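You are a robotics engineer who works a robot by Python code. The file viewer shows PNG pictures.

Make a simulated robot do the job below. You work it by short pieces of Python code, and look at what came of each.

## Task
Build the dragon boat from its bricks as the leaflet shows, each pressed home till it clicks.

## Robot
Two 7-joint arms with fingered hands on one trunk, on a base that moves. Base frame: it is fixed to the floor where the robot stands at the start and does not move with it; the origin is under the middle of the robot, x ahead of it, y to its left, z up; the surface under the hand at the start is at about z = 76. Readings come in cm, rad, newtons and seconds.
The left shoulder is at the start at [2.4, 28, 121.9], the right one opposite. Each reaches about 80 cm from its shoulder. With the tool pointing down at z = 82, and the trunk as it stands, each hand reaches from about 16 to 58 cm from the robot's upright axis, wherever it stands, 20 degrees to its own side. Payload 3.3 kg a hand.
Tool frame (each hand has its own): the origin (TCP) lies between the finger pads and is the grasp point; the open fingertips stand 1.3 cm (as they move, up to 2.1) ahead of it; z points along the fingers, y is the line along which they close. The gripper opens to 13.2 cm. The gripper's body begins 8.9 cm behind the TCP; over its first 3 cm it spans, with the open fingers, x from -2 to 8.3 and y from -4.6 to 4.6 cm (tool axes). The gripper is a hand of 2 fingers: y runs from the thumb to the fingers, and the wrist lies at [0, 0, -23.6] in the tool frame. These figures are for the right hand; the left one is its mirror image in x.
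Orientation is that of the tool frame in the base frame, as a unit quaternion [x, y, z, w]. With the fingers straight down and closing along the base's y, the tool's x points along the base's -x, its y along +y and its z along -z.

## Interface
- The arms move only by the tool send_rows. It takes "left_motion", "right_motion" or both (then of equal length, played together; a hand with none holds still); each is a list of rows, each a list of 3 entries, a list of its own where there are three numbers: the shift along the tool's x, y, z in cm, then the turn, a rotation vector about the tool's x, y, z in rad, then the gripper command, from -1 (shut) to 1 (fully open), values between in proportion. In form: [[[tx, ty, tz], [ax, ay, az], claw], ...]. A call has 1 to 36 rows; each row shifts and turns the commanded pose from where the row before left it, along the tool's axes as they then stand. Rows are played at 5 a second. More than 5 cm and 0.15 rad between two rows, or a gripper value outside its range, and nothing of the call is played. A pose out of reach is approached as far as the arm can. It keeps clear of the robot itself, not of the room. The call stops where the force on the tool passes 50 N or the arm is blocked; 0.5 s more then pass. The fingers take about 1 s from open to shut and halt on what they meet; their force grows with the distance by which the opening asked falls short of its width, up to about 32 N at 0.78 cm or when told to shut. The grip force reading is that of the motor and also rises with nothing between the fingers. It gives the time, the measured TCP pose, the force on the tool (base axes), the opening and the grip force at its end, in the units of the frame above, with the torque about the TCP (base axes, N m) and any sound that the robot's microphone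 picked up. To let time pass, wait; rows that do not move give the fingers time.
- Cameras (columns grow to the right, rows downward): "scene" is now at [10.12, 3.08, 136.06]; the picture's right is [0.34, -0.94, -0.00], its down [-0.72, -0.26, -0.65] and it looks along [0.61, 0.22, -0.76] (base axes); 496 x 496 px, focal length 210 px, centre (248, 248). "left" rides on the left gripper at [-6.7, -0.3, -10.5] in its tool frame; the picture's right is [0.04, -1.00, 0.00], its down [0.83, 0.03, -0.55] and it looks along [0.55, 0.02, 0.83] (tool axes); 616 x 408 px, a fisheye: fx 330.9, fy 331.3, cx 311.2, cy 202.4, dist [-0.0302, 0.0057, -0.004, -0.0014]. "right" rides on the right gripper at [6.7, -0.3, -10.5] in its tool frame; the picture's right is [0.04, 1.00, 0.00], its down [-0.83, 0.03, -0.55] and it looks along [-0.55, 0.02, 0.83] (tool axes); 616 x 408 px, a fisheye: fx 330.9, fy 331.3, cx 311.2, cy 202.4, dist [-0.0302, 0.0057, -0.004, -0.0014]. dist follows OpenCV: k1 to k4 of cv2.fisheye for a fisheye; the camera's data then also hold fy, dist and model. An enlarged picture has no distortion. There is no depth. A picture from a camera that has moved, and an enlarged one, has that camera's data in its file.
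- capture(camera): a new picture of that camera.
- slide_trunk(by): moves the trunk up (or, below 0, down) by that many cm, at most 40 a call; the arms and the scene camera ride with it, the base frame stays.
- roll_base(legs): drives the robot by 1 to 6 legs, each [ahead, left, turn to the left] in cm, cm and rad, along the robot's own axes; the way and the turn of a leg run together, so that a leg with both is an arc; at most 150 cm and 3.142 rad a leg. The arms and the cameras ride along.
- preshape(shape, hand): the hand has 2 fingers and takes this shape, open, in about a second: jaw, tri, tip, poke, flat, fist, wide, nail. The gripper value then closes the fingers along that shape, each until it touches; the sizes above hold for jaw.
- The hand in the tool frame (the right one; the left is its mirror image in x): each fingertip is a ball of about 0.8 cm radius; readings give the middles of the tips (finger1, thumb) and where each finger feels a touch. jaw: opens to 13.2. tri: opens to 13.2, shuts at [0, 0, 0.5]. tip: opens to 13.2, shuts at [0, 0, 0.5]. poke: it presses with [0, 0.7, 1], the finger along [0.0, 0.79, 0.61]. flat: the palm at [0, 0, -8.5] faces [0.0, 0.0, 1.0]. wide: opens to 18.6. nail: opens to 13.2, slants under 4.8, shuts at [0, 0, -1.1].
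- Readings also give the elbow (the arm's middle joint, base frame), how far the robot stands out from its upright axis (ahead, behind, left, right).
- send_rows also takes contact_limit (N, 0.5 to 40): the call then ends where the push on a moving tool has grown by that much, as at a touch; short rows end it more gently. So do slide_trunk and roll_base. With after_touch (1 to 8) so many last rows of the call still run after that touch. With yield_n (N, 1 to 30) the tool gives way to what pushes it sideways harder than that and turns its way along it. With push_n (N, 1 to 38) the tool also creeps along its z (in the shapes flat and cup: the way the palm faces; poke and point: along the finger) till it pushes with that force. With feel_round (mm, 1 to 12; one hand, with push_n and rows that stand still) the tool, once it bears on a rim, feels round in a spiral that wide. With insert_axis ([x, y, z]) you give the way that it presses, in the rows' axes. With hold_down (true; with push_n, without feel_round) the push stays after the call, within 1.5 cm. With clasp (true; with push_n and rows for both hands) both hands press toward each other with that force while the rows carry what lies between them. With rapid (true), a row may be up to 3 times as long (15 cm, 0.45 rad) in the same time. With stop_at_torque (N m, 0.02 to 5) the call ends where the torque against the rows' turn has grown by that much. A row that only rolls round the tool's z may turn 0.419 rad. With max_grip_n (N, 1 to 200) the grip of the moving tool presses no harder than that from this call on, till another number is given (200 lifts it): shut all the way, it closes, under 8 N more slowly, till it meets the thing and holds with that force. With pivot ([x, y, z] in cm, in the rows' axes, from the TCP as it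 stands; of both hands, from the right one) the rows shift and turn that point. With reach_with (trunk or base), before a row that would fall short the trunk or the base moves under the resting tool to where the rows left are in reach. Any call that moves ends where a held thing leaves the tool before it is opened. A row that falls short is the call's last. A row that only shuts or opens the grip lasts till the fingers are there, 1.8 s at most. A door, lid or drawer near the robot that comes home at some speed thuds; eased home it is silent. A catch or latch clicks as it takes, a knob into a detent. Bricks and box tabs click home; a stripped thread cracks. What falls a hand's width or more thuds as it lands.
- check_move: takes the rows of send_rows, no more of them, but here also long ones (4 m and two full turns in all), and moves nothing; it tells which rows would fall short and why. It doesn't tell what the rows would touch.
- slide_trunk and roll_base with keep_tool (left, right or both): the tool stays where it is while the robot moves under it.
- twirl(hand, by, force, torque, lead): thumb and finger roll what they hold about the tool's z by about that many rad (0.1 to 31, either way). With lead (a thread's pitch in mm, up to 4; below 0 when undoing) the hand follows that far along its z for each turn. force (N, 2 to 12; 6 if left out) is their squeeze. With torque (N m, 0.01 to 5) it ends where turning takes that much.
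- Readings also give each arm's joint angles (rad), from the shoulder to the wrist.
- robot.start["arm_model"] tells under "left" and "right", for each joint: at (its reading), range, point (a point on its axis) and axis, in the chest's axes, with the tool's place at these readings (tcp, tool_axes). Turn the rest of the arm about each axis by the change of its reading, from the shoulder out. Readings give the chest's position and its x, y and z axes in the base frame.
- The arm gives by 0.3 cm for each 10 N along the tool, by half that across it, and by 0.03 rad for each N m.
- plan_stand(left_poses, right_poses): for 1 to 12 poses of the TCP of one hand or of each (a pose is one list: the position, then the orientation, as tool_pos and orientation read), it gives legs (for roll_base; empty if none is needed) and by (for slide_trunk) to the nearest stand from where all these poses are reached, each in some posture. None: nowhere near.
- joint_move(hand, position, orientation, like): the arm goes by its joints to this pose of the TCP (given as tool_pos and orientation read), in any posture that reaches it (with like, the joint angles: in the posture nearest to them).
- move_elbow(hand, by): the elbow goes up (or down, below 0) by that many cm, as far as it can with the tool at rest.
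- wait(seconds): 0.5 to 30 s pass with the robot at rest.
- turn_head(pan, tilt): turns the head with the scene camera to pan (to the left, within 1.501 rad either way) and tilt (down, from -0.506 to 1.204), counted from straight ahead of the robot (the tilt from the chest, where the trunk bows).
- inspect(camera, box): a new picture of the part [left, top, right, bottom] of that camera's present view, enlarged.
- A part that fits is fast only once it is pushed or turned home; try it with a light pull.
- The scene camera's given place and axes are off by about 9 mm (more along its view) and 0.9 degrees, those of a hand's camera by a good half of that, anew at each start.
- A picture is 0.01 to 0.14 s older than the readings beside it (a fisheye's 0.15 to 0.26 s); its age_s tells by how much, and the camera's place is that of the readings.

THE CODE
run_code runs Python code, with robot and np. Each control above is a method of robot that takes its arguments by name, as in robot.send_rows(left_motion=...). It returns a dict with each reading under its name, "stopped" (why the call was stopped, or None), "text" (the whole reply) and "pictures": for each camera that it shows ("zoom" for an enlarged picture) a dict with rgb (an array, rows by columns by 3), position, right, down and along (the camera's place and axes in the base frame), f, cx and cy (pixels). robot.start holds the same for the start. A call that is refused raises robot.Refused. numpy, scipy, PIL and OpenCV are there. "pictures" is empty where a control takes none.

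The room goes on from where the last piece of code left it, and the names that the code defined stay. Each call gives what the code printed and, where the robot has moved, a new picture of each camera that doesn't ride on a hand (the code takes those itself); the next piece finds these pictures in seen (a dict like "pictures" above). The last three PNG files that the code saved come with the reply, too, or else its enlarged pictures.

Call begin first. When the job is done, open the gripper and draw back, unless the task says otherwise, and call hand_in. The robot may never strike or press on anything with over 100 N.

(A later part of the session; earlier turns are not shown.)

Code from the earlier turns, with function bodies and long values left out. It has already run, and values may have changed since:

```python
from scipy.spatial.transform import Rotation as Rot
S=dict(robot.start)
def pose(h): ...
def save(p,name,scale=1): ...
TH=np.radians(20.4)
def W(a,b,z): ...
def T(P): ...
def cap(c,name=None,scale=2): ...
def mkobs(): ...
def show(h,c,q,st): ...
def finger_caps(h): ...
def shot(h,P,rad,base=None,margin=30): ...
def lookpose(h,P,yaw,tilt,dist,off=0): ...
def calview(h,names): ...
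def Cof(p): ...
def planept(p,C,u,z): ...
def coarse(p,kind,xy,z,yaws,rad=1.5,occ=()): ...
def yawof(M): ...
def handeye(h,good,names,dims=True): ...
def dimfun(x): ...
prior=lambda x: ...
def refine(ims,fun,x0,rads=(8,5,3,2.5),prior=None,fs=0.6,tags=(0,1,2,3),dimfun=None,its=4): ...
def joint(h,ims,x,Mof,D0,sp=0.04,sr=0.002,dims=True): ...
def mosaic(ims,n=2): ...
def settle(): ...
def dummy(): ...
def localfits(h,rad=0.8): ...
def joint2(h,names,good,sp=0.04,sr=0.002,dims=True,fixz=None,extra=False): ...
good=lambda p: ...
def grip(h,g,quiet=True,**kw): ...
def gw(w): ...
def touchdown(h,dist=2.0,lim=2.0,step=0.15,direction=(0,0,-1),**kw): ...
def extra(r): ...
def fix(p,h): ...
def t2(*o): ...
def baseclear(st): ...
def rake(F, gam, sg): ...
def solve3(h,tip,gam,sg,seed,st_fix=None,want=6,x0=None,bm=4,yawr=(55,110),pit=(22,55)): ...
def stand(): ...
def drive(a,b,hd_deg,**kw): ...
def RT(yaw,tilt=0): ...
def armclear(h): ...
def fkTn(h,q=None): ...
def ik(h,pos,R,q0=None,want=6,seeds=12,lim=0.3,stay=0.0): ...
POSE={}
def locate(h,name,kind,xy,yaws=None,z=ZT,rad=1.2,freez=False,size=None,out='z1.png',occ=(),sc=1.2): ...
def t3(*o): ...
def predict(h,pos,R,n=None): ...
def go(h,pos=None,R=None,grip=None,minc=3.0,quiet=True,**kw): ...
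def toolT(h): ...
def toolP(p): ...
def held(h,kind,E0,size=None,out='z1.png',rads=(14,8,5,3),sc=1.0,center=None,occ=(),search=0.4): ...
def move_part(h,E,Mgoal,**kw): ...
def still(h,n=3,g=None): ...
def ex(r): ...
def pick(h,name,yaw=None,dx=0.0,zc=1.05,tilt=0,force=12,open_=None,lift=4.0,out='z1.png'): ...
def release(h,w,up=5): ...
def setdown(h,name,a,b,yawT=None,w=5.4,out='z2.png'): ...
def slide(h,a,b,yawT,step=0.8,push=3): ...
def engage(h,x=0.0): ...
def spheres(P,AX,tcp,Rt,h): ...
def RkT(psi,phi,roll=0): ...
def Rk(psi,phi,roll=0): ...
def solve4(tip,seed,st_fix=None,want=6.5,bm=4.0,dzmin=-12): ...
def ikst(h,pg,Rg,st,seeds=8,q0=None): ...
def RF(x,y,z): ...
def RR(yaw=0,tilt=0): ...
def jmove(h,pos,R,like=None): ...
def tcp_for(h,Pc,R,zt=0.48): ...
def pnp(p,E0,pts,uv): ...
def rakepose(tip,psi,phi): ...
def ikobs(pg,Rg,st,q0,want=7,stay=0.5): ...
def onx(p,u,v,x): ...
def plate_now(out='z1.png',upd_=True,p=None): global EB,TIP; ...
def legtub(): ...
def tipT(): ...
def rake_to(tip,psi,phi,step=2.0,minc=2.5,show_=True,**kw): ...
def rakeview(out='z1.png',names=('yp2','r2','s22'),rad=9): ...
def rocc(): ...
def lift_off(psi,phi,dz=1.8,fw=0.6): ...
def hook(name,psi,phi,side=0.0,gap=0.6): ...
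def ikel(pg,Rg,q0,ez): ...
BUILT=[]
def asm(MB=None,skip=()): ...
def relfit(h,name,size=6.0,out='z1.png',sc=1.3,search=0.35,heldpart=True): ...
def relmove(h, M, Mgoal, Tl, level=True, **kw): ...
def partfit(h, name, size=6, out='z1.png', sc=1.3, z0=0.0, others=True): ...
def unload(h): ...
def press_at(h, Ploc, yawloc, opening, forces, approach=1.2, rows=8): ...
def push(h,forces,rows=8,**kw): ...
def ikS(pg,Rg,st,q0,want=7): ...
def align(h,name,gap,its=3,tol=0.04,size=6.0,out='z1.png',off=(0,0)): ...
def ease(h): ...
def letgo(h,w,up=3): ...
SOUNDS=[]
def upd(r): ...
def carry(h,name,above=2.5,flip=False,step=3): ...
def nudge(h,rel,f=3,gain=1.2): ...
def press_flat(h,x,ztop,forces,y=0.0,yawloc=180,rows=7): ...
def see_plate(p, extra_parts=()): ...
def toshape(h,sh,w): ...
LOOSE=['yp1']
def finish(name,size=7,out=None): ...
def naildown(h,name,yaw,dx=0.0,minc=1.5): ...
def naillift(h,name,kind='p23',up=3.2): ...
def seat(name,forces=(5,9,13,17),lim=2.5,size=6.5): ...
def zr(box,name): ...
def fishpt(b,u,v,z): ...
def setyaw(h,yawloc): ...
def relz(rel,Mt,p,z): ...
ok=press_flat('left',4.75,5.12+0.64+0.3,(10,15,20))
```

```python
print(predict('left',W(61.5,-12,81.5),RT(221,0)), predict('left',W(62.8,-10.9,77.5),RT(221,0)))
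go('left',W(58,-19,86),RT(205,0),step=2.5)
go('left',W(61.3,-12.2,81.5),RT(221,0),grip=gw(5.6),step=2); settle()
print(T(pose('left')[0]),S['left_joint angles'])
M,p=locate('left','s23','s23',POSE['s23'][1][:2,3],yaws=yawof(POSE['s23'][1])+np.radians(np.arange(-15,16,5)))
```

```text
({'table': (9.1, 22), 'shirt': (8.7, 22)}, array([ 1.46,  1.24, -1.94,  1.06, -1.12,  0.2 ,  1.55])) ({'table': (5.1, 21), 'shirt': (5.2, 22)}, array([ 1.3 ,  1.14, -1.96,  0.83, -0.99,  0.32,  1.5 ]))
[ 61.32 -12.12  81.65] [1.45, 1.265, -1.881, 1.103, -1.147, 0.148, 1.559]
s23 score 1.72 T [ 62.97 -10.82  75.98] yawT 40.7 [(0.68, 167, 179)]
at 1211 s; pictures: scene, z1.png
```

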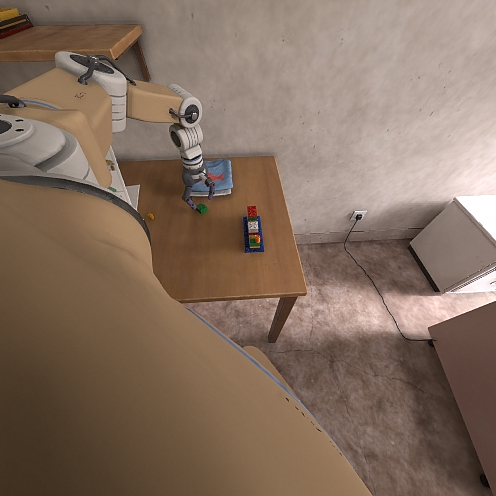

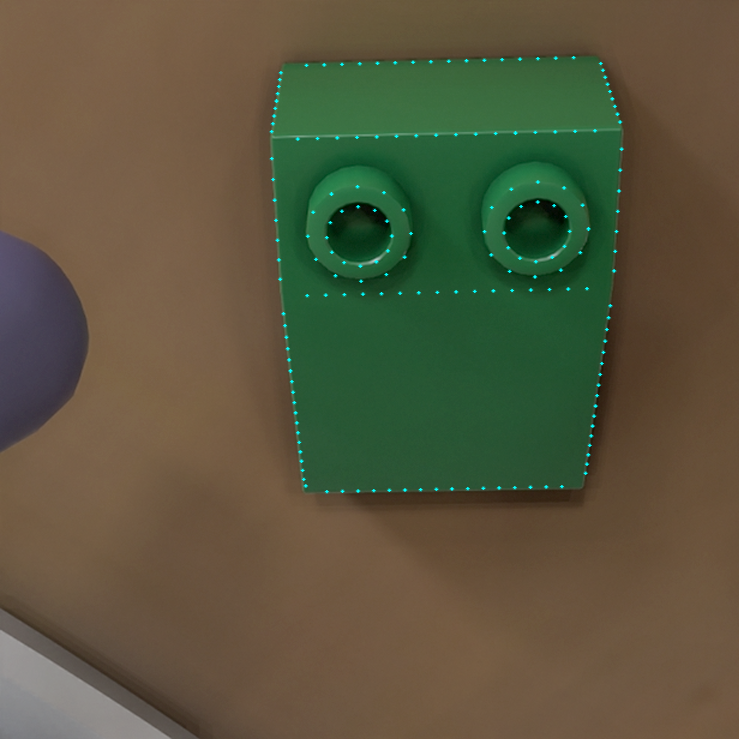

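```python
M=POSE['s23'][1]
E,M,p=pick('left','s23',yaw=np.degrees(yawof(M))+180,dx=-0.1,zc=1.0,force=24,out='z1.png',lift=5)
```

```text
grip 2.88 24.6 ['left_touch: [[-0.04, 1.7, 0.38], [0.07, -1.48, 0.35]]']
held s23 in tool [0.04 0.12 1.46] tilt(world x,y) [ 0.1 -1.5] yawT 40.0 T [ 63.18 -10.92  80.98] [(0.33, 139, 154)]
at 1220 s; pictures: scene, z1.png
```

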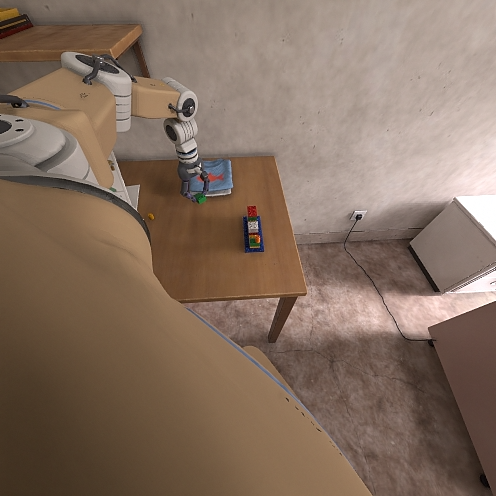

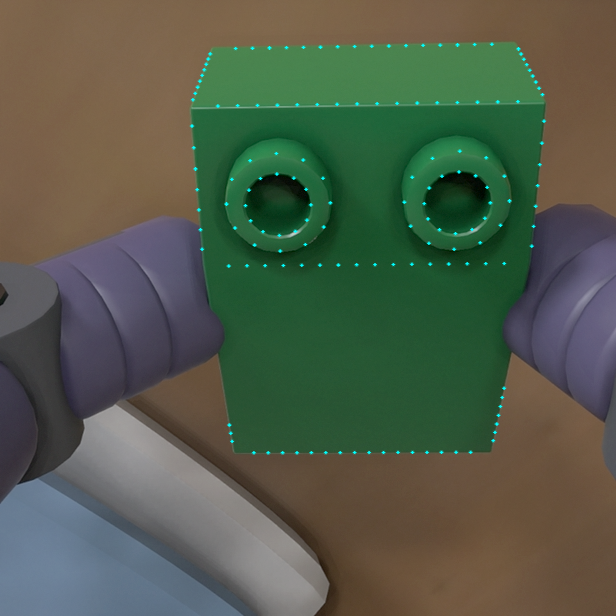

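```python
go('left',W(60,-15,85.5),RT(210,0),step=1.8)
carry('left','s23',above=2.2,step=2.5)
rel=align('left','s23',0.8,its=3,size=6.5,tol=0.05)
```

```text
[1.593, 0.92, -1.909, 1.208, -1.243, 0.143, 1.274] 2.88
s23 rel xyz [0.   0.06 1.98] rot deg [ 0.1 -0.   0.1] plate T [ 49.35 -29.84  76.03] -0.8 [(0.34, 144, 155)] [(0.3, 503, 505)]
s23 rel xyz [-0.03 -0.07  0.91] rot deg [-0.1  0.1  0.2] plate T [ 49.35 -29.84  76.03] -0.8 [(0.3, 141, 155)] [(0.3, 501, 502)]
s23 rel xyz [ 0.03 -0.02  0.86] rot deg [-0.1  0.   0.2] plate T [ 49.36 -29.85  76.11] -0.6 [(0.32, 142, 155)] [(0.31, 496, 499)]
at 1227 s; pictures: scene, z1.png
```

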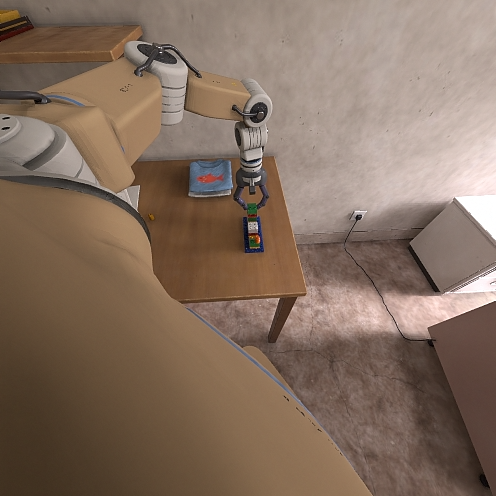

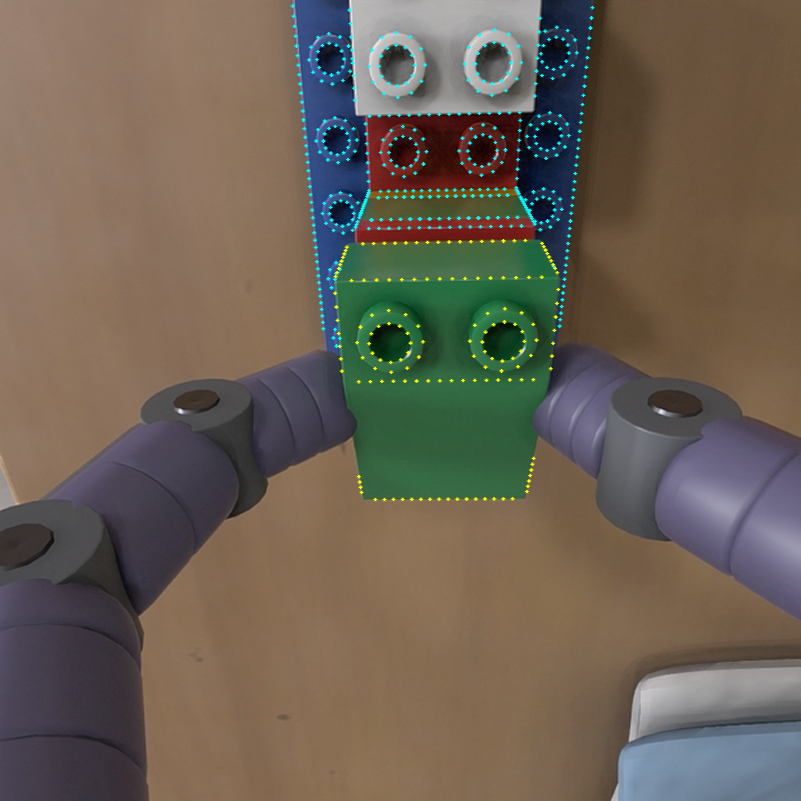

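```python
ok,rel=seat('s23',forces=(5,10,14,17))
```

```text
[0.27, 0.09, 0.02] ["stopped in row 10 (left hand): the force on the tool changed by as much as was asked; the commanded pose now lies on the row's line, as far along as the tool got"]
s23 rel xyz [0.02 0.01 0.31] rot deg [-0.1 -0.7  0.1] plate T [ 49.39 -29.8   76.07] -0.7 [(0.3, 141, 155)] [(0.31, 504, 508)]
5 [ 55.05 -29.84  83.53] [0.38, 1.09, 4.55] 2.9 ['left_touch: [[0.03, 1.73, 0.39], [-0.01, -1.45, 0.42]]']
10 [ 55.06 -29.85  83.48] [0.42, 1.3, 8.31] 2.93 ['left_touch: [[0.0, 1.67, 0.31], [0.02, -1.52, 0.37]]']
14 [ 54.96 -29.98  83.47] [0.99, 2.76, 13.08] 2.96 ['left_touch: [[0.03, 1.62, 0.34], [0.01, -1.55, 0.43]]']
17 [ 55.04 -29.82  83.14] [0.17, 1.96, 14.29] 2.97 ['left_touch: [[-0.03, 1.62, 0.37], [0.0, -1.43, 0.36]]']
False
s23 rel xyz [ 0.02 -0.    0.05] rot deg [-1.6 -1.4  0.1] plate T [ 49.36 -29.77  76.16] -0.6 [(0.28, 141, 153)] [(0.31, 501, 504)]
at 1236 s; pictures: scene, z1.png
```

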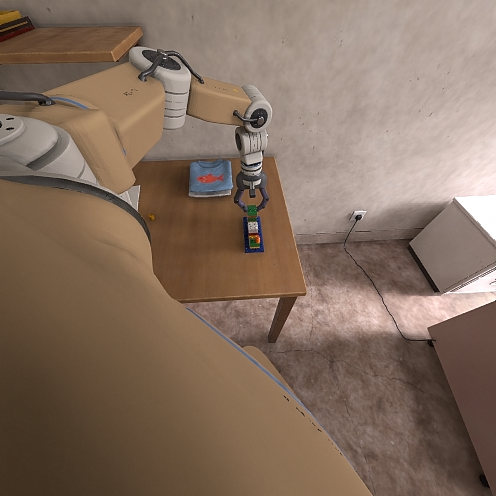

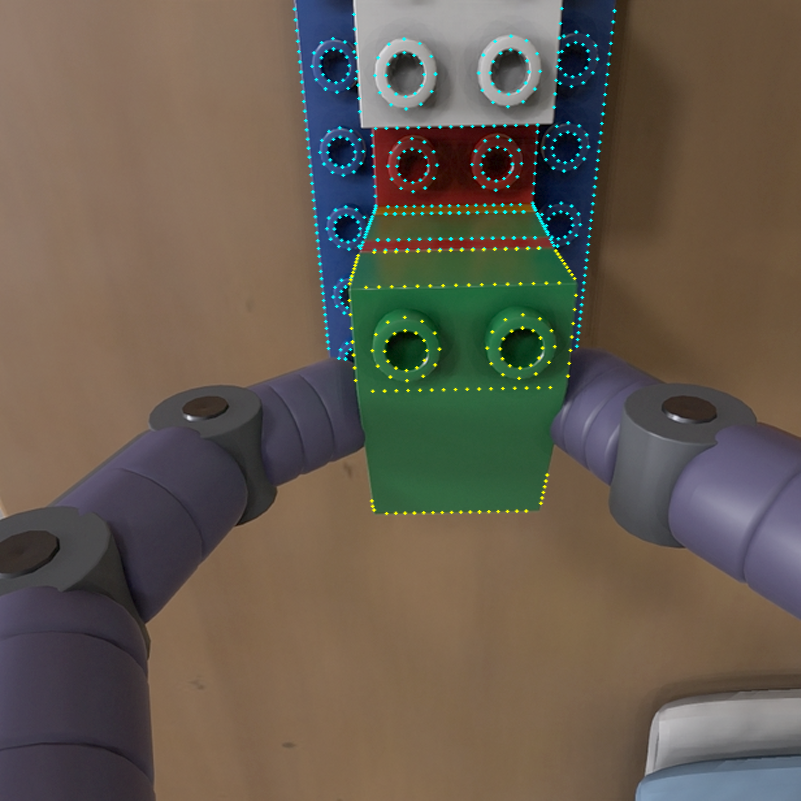

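```python
ok=push('left',(18,21),rows=8); print(ok)
rel,*_=relfit('left','s23',size=6.5)
```

```text
18 [ 55.04 -29.82  83.09] [1.08, 2.77, 17.03] 2.98 ['left_touch: [[0.03, 1.62, 0.22], [0.04, -1.46, 0.4]]']
   >> heard: click
21 [ 55.07 -29.85  82.91] [1.19, 3.25, 20.13] 3.01 ['left_touch: [[0.06, 1.7, 0.3], [0.03, -1.52, 0.27]]', 'heard: click']
True
s23 rel xyz [ 0.02 -0.01 -0.03] rot deg [-0.3 -0.7  0. ] plate T [ 49.35 -29.87  76.03] -0.8 [(0.22, 140, 153)] [(0.29, 500, 501)]
at 1240 s; pictures: scene, z1.png
```

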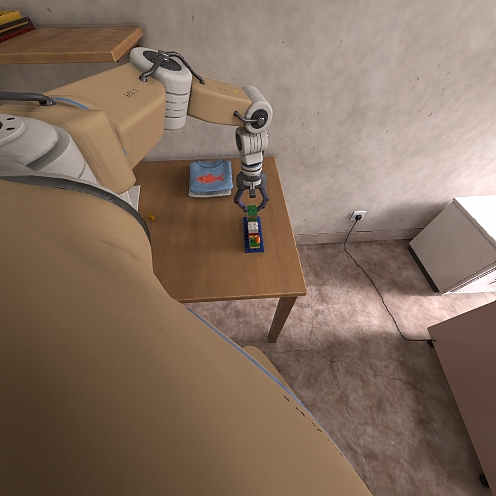

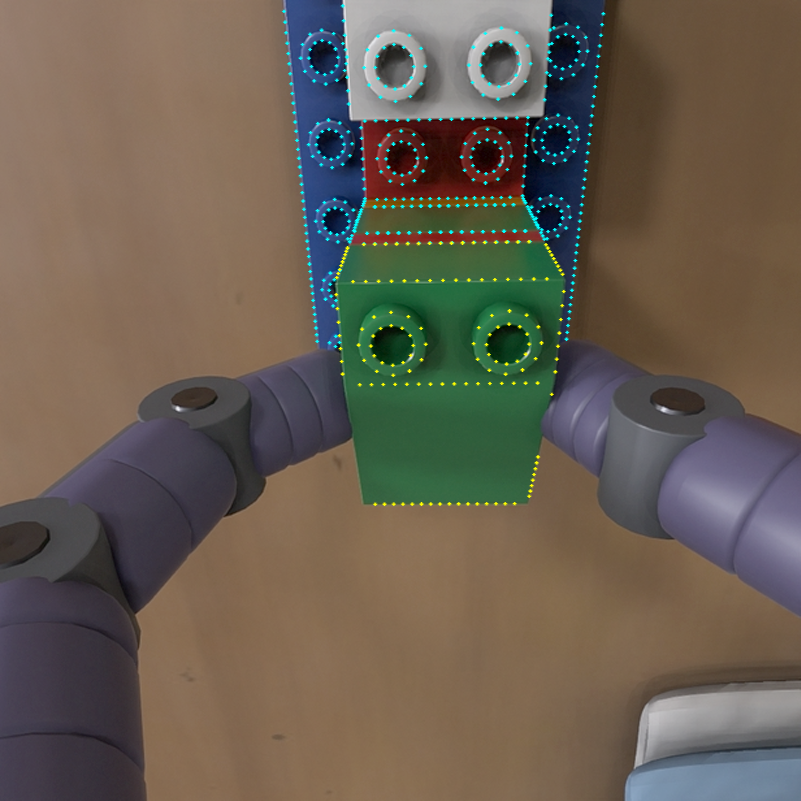

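```python
letgo('left',5.6,up=3.5); settle()
x=partfit('left','s23',size=7,out='a.png'); BUILT.append('s23')
POSE['yr1'],POSE['yr2']=POSE['yr2'],POSE['yr1']   # the nearer round goes on the right-hand stud first
go('left',W(52,-15,88),RT(180,0),step=3)
Pc=POSE['yr2'][1][:3,3].copy(); R=RT(175,0); print(T(Pc))
go('left',np.r_[Pc[:2],84],R,grip=gw(3.8),step=3)
go('left',np.r_[Pc[:2],80.3],R,step=1.5); settle()
locate('left','yr2','rnd',Pc[:2],rad=0.5,out='b.png',sc=0.8)
E,M,p=pick('left','yr2',yaw=175+np.degrees(TH),zc=1.2,force=8,open_=3.8,lift=4)
```

```text
s23 placed: xyz [ 0.03  0.01 -0.05] rot [-0.2 -0.5  0.2] plate T [ 49.49 -29.75  76.01] -0.6 [(0.28, 798, 812)]
[49.99  9.46 75.98]
yr2 score 1.45 T [49.98  9.39 75.87] yawT -20.4 [(0.24, 95, 101)]
grip 1.23 7.7 ['left_touch: [[-0.05, 0.87, 0.52], [-0.07, -0.66, 0.4]]']
held rnd in tool [0.15 0.05 1.89] tilt(world x,y) [1.5 0.2] yawT -20.4 T [50.07  9.26 79.78] [(0.48, 53, 60)]
at 1261 s; pictures: scene, a.png, b.png, z1.png
```

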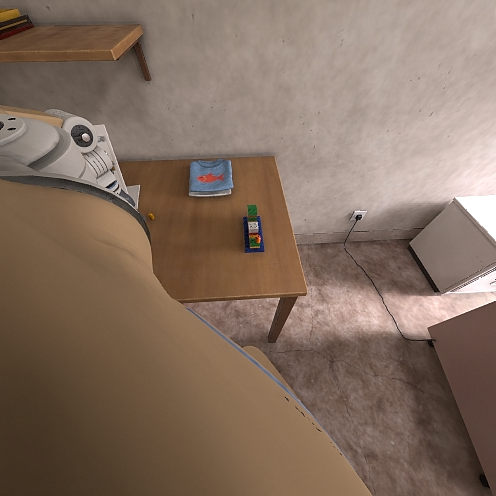

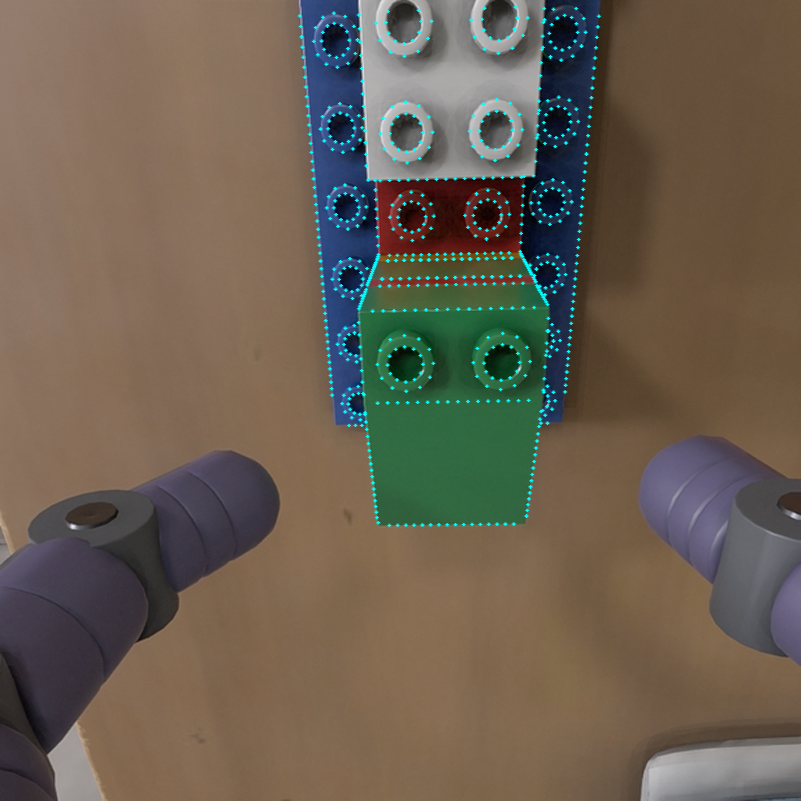

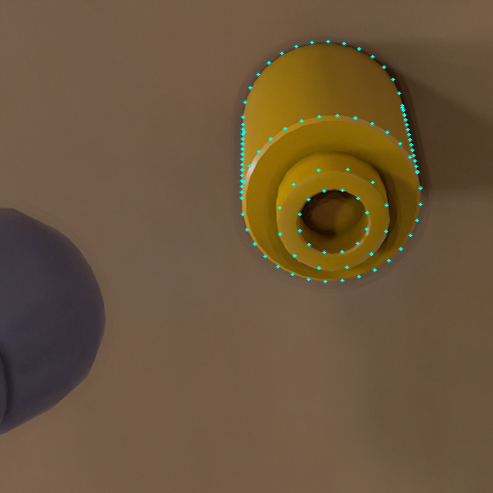

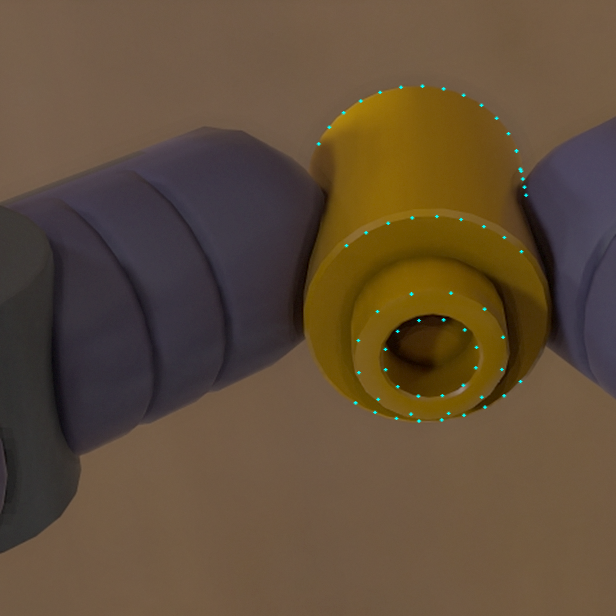

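```python
def rfit(name,size=5.0,out='z1.png',bias=0.26):
    rel,M,Mt,Tl,p=relfit('left',name,size=size,out=out)
    rc=relz(rel,Mt,p,rel[2,3]+bias); print('   corrected',rc[:3,3].round(3),' on stud top',relz(rel,Mt,p,0.42)[:2,3].round(3),' engaged',relz(rel,Mt,p,0.33)[:2,3].round(3),'tcp',T(pose('left')[0]))
    return rc,Mt@rc,Mt,Tl,p,rel
def alignr(name,gap,off=(0,0),its=3,tol=0.05,out='z1.png'):
    for i in range(its+1):
        rc,M,Mt,Tl,p,rel=rfit(name,out=out); rv=Rot.from_matrix(rc[:3,:3]).as_rotvec()
        if i==its or (np.hypot(*(rc[:2,3]-off))<tol and abs(rc[2,3]-gap)<0.17 and np.hypot(*rv[:2])<0.04): break
        Mg=Mt@Tp(off[0],off[1],gap,0)
        if np.hypot(*rv[:2])<0.04: Mg[:3,:3]=M[:3,:3]
        relmove('left',M,Mg,Tl,contact_limit=3)
    return rc
setyaw('left',90)
go('left',W(50,0,87.5),RT(150,0),step=2)
carry('left','yr2',above=2.0,step=2.5)
rc=alignr('yr2',0.8)
```

```text
[1.716, 0.956, -1.934, 1.391, -1.3, 0.115, -0.182] 1.22
yr2 rel xyz [-0.09  0.07  2.02] rot deg [ 0.1 -0.5 -0.2] plate T [ 49.54 -29.78  76.06] -0.6 [(0.41, 51, 52)] [(0.34, 949, 972)]
   corrected [-0.1   0.21  2.28]  on stud top [-0.03 -0.78]  engaged [-0.03 -0.82] tcp [ 53.45 -30.34  87.54]
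yr2 rel xyz [ 0.02 -0.14  0.55] rot deg [ 0.2 -0.5 -0.2] plate T [ 49.37 -29.79  76.1 ] -0.6 [(0.39, 50, 52)] [(0.35, 848, 869)]
   corrected [ 0.01 -0.01  0.81]  on stud top [ 0.02 -0.21]  engaged [ 0.03 -0.26] tcp [ 53.51 -30.53  86.15]
at 1268 s; pictures: scene, z1.png
```

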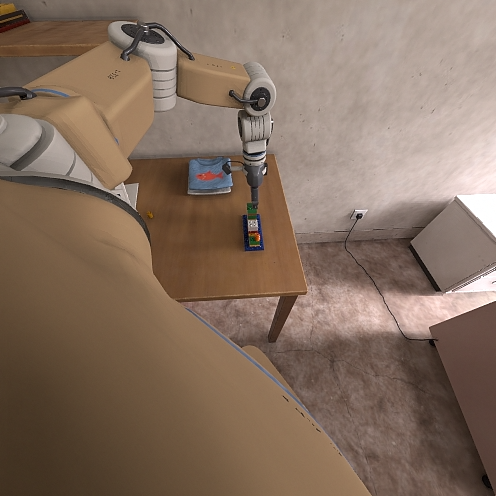

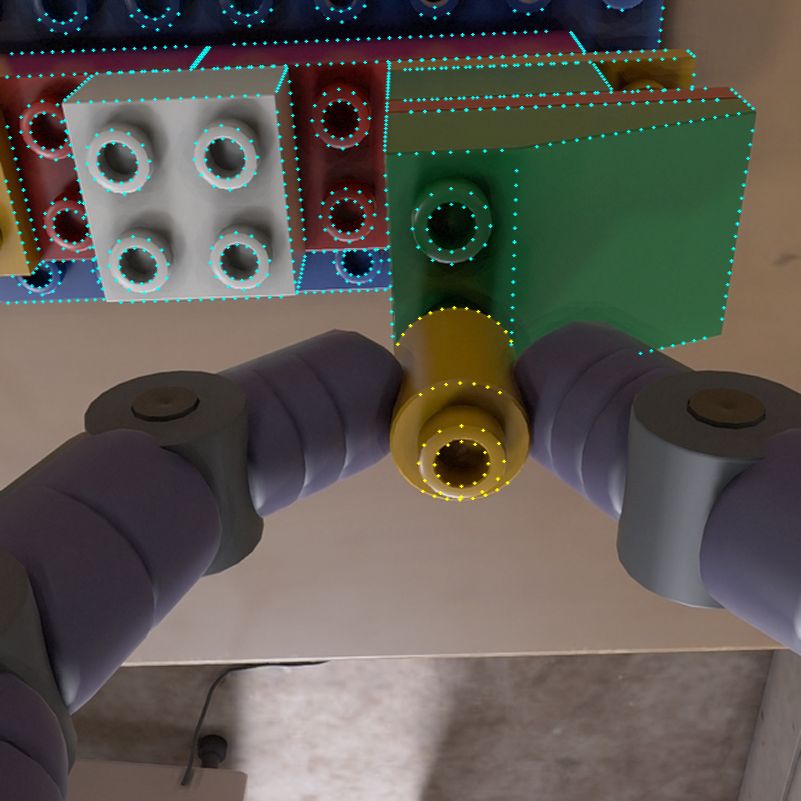

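```python
r=touchdown('left',1.0,lim=1.5,step=0.08); settle(); print(S['left_mean force'],ex(r)[-1:])
push('left',(1.5,),rows=5)
rc,M,Mt,Tl,p,rel=rfit('yr2')
```

```text
[-0.02, 0.36, 0.56] ["stopped in row 9 (left hand): the force on the tool changed by as much as was asked; the commanded pose now lies on the row's line, as far along as the tool got"]
1.5 [ 53.48 -30.64  85.61] [0.21, 0.12, 0.72] 1.24 ['left_touch: [[0.07, 0.9, 0.6], [0.14, -0.73, 0.32]]']
yr2 rel xyz [ 0.02 -0.12  0.01] rot deg [ 0.4 -3.   0.3] plate T [ 49.45 -29.9   76.  ] -1.1 [(0.38, 48, 51)] [(0.36, 851, 865)]
   corrected [0.   0.01 0.27]  on stud top [-0.    0.09]  engaged [0.   0.04] tcp [ 53.48 -30.64  85.61]
at 1272 s; pictures: scene, z1.png
```

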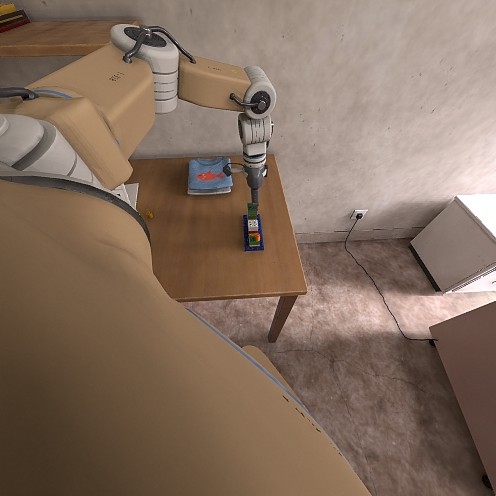

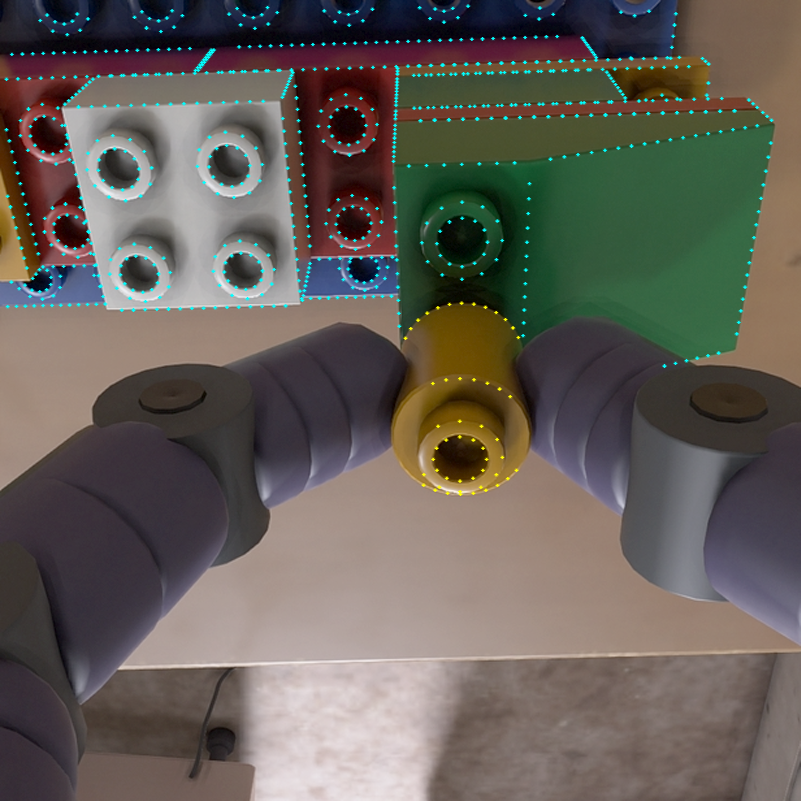

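```python
ok=push('left',(3,4.5,6),rows=7); print(ok)
rc,M,Mt,Tl,p,rel=rfit('yr2')
```

```text
3 [ 53.5  -30.66  85.45] [0.01, -0.55, 2.47] 1.25 ['left_touch: [[-0.03, 0.86, 0.54], [0.11, -0.7, 0.4]]']
4.5 [ 53.43 -30.66  85.28] [-0.04, 0.36, 3.32] 1.36 ['left_touch: [[0.01, 0.87, 0.53], [0.12, -0.71, 0.4]]']
   >> heard: click
6 [ 53.57 -30.57  85.25] [0.02, 0.19, 4.47] 1.4 ['left_touch: [[0.0, 0.78, 0.39], [0.07, -0.68, 0.5]]', 'heard: click']
True
yr2 rel xyz [ 0.03 -0.15 -0.32] rot deg [ 0.7 -0.4  0.3] plate T [ 49.42 -30.    76.05] -1.0 [(0.61, 54, 57)] [(0.36, 897, 917)]
   corrected [ 0.01 -0.01 -0.06]  on stud top [-0.01  0.24]  engaged [-0.    0.19] tcp [ 53.57 -30.57  85.25]
at 1277 s; pictures: scene, z1.png
```

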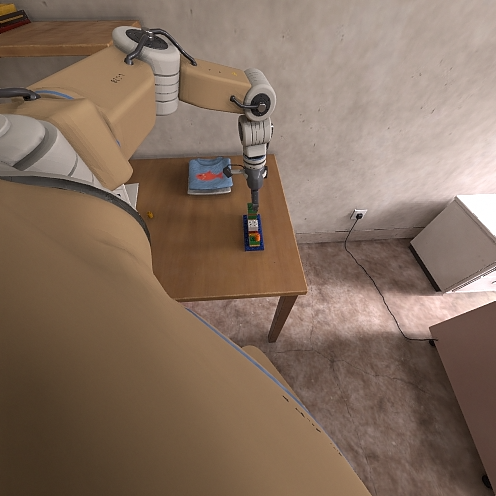

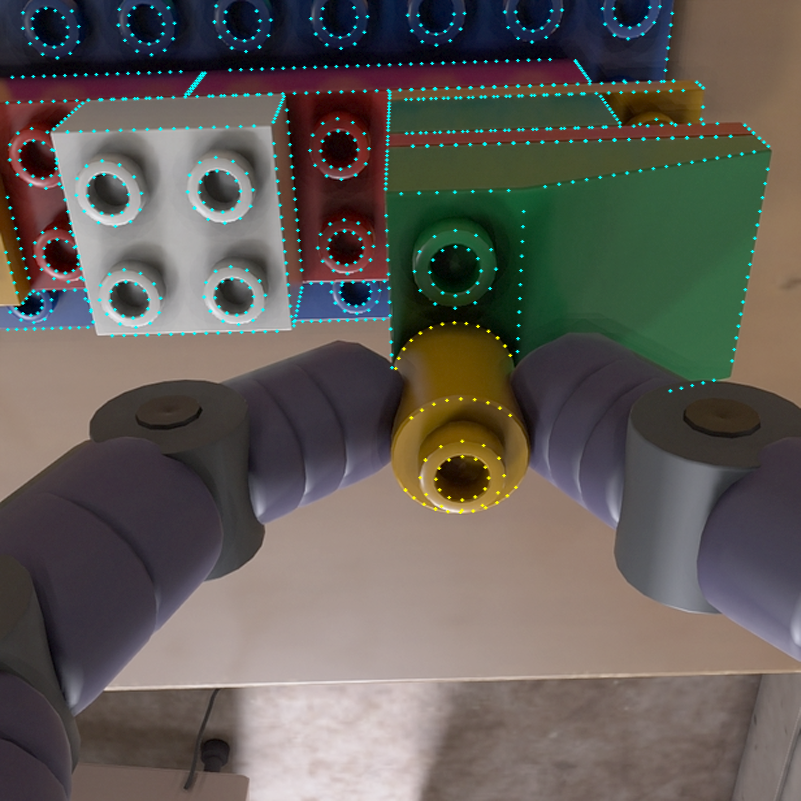

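```python
letgo('left',3.8,up=4); settle(); BUILT.append('yr2')
go('left',W(52,-12,88),RT(150,0),step=3)
Pc=POSE['yr1'][1][:3,3].copy(); print(T(Pc))
for y in (180,200,220): print(y,predict('left',np.r_[Pc[:2],77.7],RT(y,0)))
go('left',W(54,2,83),RT(195,0),step=2.5)
go('left',np.r_[Pc[:2],80.3],RT(200,0),step=1.5); settle(); print(armclear('left'))
locate('left','yr1','rnd',Pc[:2],rad=0.6,out='b.png',sc=0.8)
save(cap('left'),'a.png',1.5)
```

```text
[59.66  7.32 75.97]
180 ({'shelf': (9.5, 12), 'table': (5.3, 21), 'leaf': (3.4, 21), 'foot': (5.5, 21)}, array([ 1.51,  1.54, -2.37,  1.01, -0.78,  0.41,  0.61]))
200 ({'shelf': (9.5, 12), 'table': (5.3, 21), 'leaf': (4.2, 21), 'foot': (5.8, 21)}, array([ 1.52,  1.54, -2.37,  1.01, -0.78,  0.41,  0.96]))
220 ({'shelf': (9.5, 12), 'table': (5.3, 21), 'leaf': (5.1, 21), 'foot': (6.3, 21)}, array([ 1.53,  1.54, -2.38,  1.01, -0.78,  0.42,  1.31]))
{'leaf': (5.3, 21), 'foot': (8.3, 21), 'shelf': (8.5, 12), 'table': (8.1, 22)}
yr1 score 1.47 T [59.57  7.27 75.91] yawT -20.4 [(0.25, 93, 101)]
at 1290 s; pictures: scene, b.png, a.png
```

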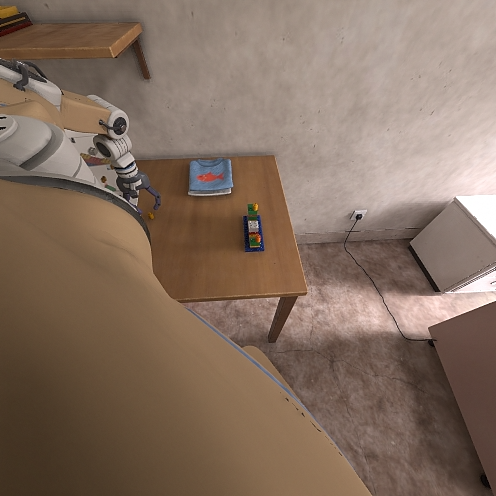

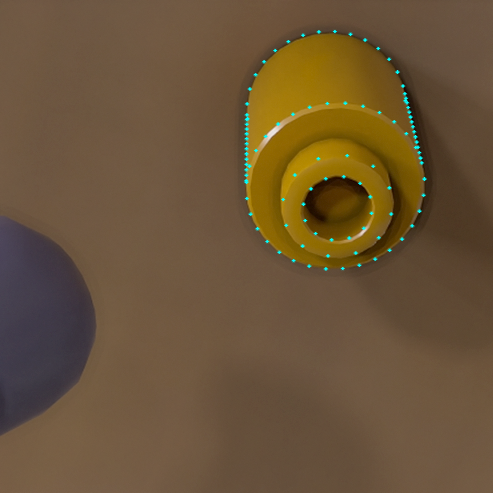

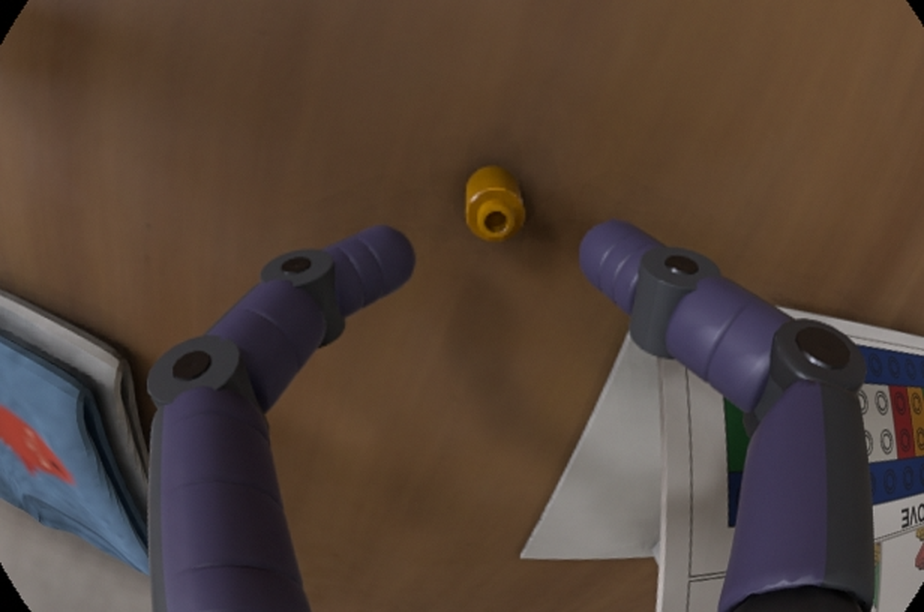

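```python
go('left',None,RT(212,0),step=1.5); settle()
E,M,p=pick('left','yr1',yaw=212+np.degrees(TH),zc=1.2,force=8,open_=3.8,lift=4)
```

```text
grip 1.37 8.5 ['left_touch: [[0.05, 0.88, 0.47], [0.03, -0.75, 0.44]]']
held rnd in tool [0.09 0.03 1.97] tilt(world x,y) [0.9 1.4] yawT -20.3 T [59.69  7.38 79.57] [(0.63, 57, 63)]
at 1300 s; pictures: scene, z1.png
```

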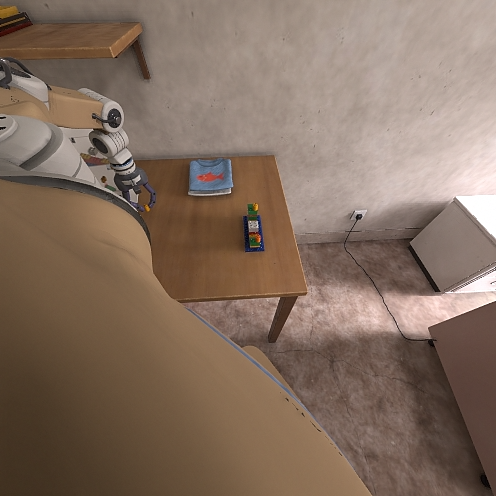

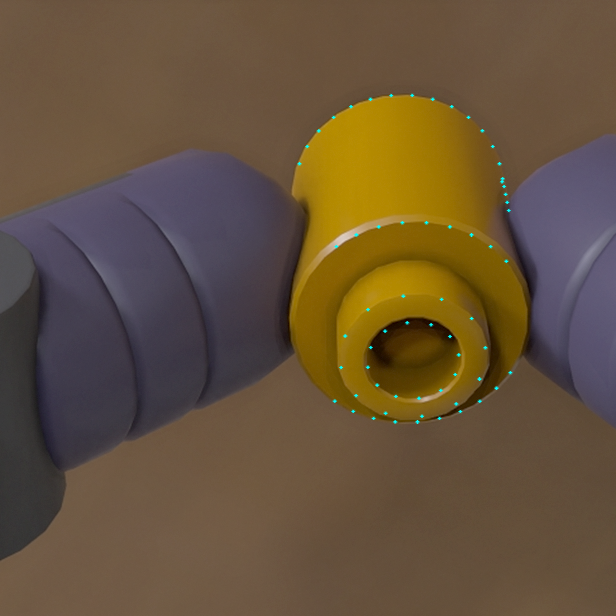

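```python
setyaw('left',90)
go('left',W(54,0,84),RT(195,0),step=2)
go('left',W(52,-10,90),RT(150,0),step=2)
carry('left','yr1',above=3.0,step=2.5)
rc=alignr('yr1',2.7,off=(0,0.35),its=1,tol=0.1,out='a.png')
rc=alignr('yr1',0.9,off=(0,0.35),its=1,tol=0.1)
```

```text
[-1.021, 2.351, 0.384, 1.566, -0.744, 0.356, 0.096] 1.25
yr1 rel xyz [-0.14 -0.28  3.04] rot deg [-0.3 -3.8  0.1] plate T [ 49.37 -29.78  76.1 ] -1.0 [(0.47, 54, 55)] [(0.32, 1235, 1260)]
   corrected [-0.15 -0.14  3.3 ]  on stud top [-0.01 -1.66]  engaged [-0.01 -1.71] tcp [ 53.33 -29.16  88.81]
yr1 rel xyz [-0.01  0.29  2.52] rot deg [ 0.   0.6 -0.2] plate T [ 49.43 -29.79  76.17] -0.8 [(0.45, 53, 54)] [(0.36, 1232, 1291)]
   corrected [0.   0.42 2.78]  on stud top [-0.06 -0.81]  engaged [-0.06 -0.86] tcp [ 53.58 -28.66  88.2 ]
yr1 rel xyz [-0.01  0.3   2.55] rot deg [-0.   0.7 -0.2] plate T [ 49.43 -29.78  76.17] -0.9 [(0.34, 51, 53)] [(0.34, 1237, 1298)]
   corrected [-0.    0.43  2.81]  on stud top [-0.06 -0.81]  engaged [-0.06 -0.86] tcp [ 53.58 -28.66  88.2 ]
yr1 rel xyz [0.04 0.2  0.59] rot deg [-0.1  0.7 -0.2] plate T [ 49.56 -29.82  76.01] -0.9 [(0.4, 52, 54)] [(0.4, 1120, 1173)]
   corrected [0.05 0.33 0.85]  on stud top [0.04 0.11]  engaged [0.04 0.06] tcp [ 53.75 -28.9   86.28]
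at 1312 s; pictures: scene, a.png, z1.png
```

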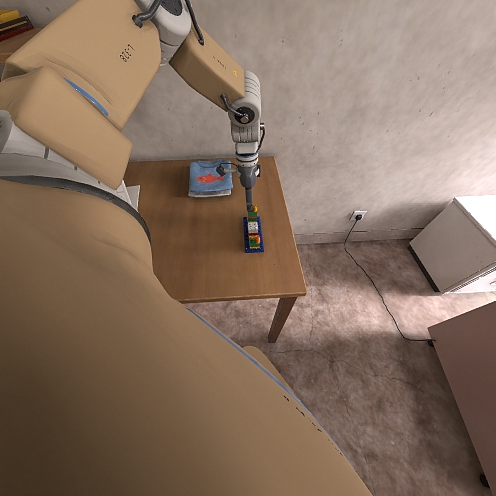

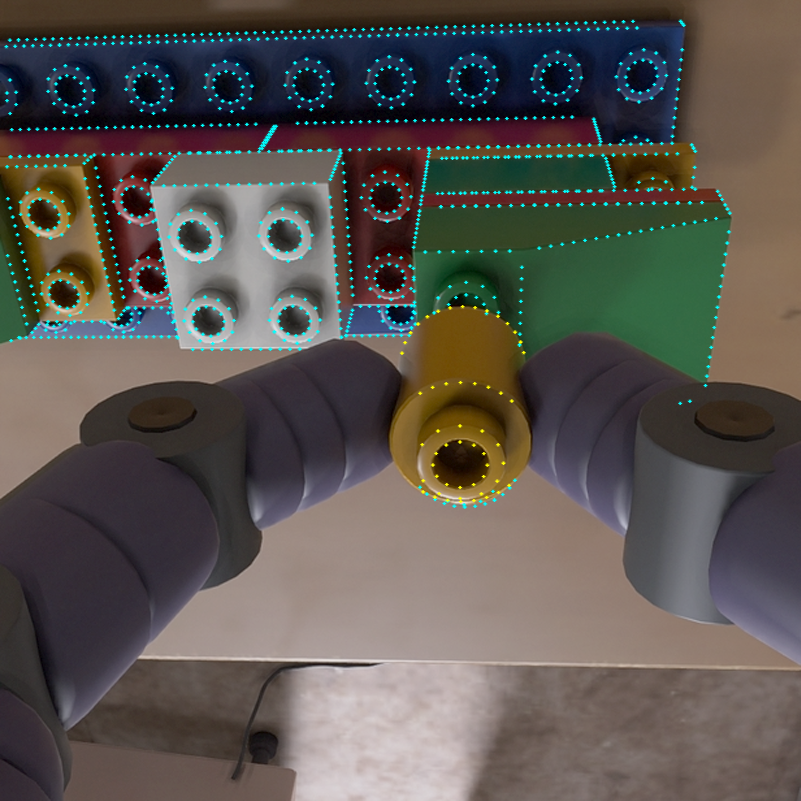

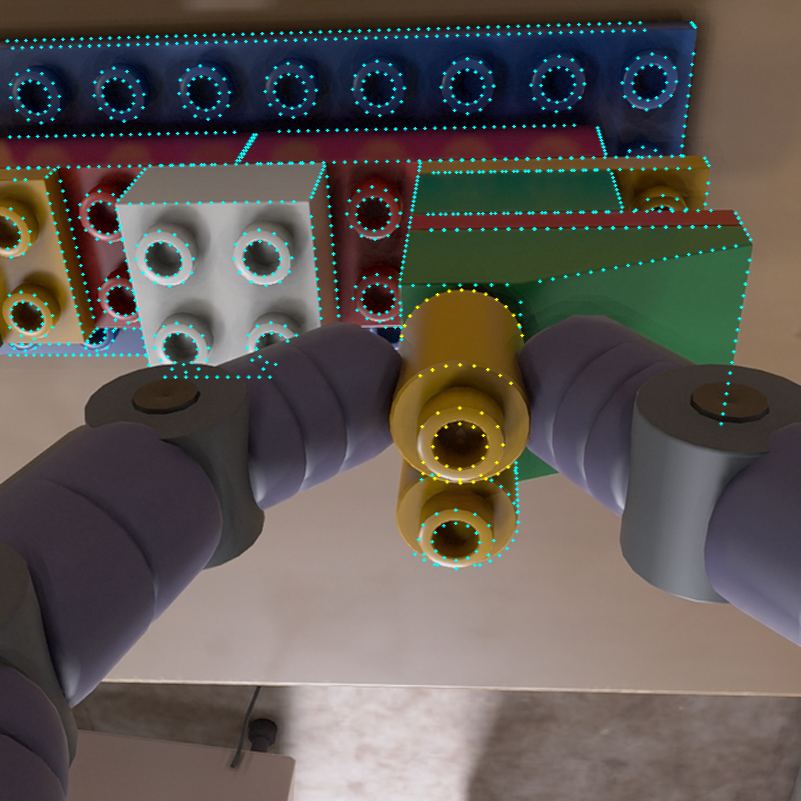

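```python
print(armclear('left'),T(S['left_elbow']),S['left_ft_force'],[s for s in SOUNDS if s[0]>1270])
rc=alignr('yr1',0.75,off=(0,0.03),its=2,tol=0.05,out='a.png')
r=touchdown('left',1.0,lim=1.5,step=0.08); settle(); print(S['left_mean force'],ex(r)[-1:])
push('left',(1.5,),rows=5)
rc,M,Mt,Tl,p,rel=rfit('yr1')
```

```text
{} [ 44.49 -13.83 128.96] [0.4, -0.1, 0.2] [(1277.2, 'heard: click')]
yr1 rel xyz [0.04 0.21 0.61] rot deg [-0.3  0.7 -0.2] plate T [ 49.56 -29.82  76.01] -0.9 [(0.35, 51, 54)] [(0.39, 1116, 1179)]
   corrected [0.05 0.34 0.87]  on stud top [0.04 0.11]  engaged [0.04 0.06] tcp [ 53.75 -28.9   86.28]
yr1 rel xyz [-0.02 -0.11  0.49] rot deg [-0.2  0.6 -0.2] plate T [ 49.43 -29.79  75.95] -1.0 [(0.33, 51, 54)] [(0.37, 1121, 1168)]
   corrected [-0.01  0.02  0.75]  on stud top [-0.02 -0.15]  engaged [-0.02 -0.2 ] tcp [ 53.66 -29.1   85.96]
[0.42, -0.63, -0.09] ["stopped in row 8 (left hand): the force on the tool changed by as much as was asked; the commanded pose now lies on the row's line, as far along as the tool got"]
1.5 [ 53.56 -29.18  85.67] [-0.25, 0.0, 0.84] 1.33 ['left_touch: [[0.02, 0.85, 0.46], [0.03, -0.68, 0.36]]']
yr1 rel xyz [ 0.   -0.08  0.1 ] rot deg [0.3 1.1 0.1] plate T [ 49.55 -29.9   75.99] -1.2 [(0.36, 52, 55)] [(0.4, 1112, 1169)]
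   corrected [0.01 0.06 0.36]  on stud top [0.01 0.09]  engaged [0.01 0.04] tcp [ 53.56 -29.18  85.67]
at 1317 s; pictures: scene, a.png, z1.png
```

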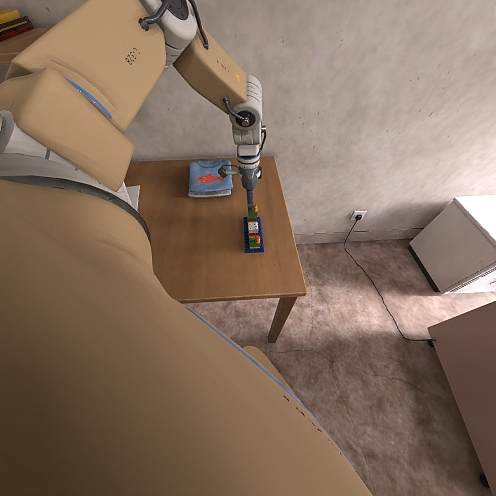

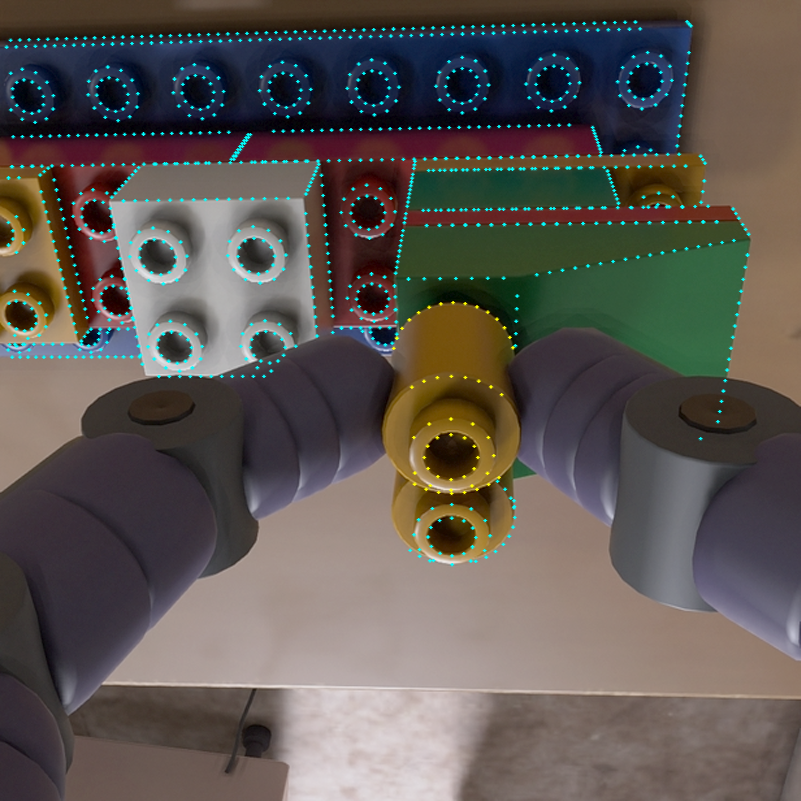

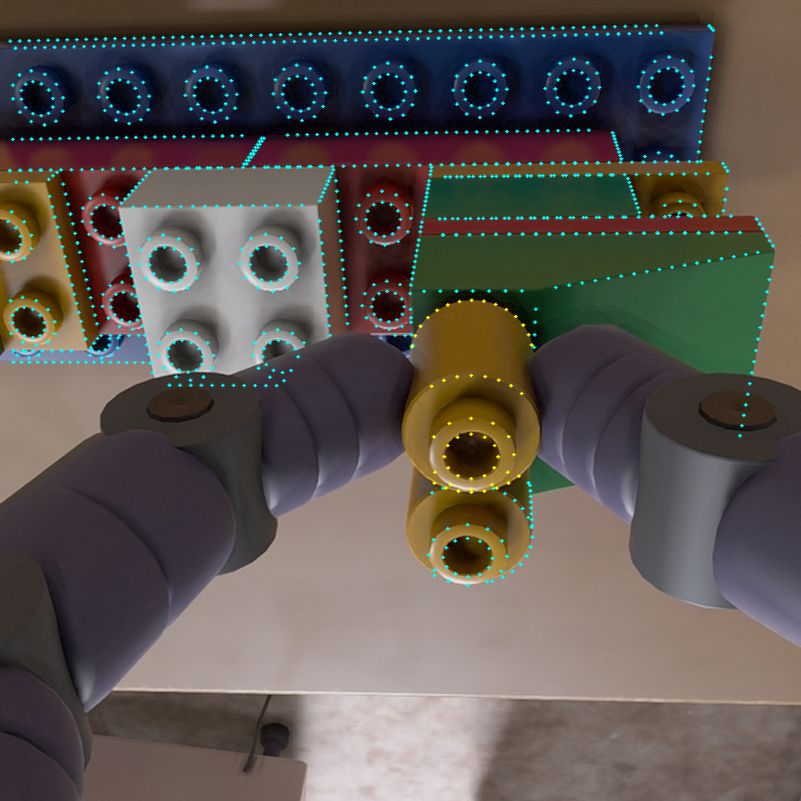

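```python
ok=push('left',(3,4.5),rows=7); print(ok)
rc,M,Mt,Tl,p,rel=rfit('yr1')
```

```text
3 [ 53.53 -29.22  85.53] [-0.64, 0.27, 2.53] 1.31 ['left_touch: [[-0.04, 0.83, 0.48], [-0.01, -0.71, 0.41]]']
4.5 [ 53.67 -29.18  85.6 ] [0.32, 0.38, 3.69] 1.32 ['left_touch: [[0.0, 0.84, 0.52], [-0.02, -0.67, 0.36]]']
False
yr1 rel xyz [-0.01 -0.08  0.02] rot deg [0.8 1.2 0.1] plate T [ 49.57 -29.89  75.81] -1.2 [(0.3, 52, 55)] [(0.39, 1113, 1170)]
   corrected [0.   0.06 0.28]  on stud top [0.   0.13]  engaged [0.   0.08] tcp [ 53.67 -29.18  85.6 ]
at 1320 s; pictures: scene, z1.png
```

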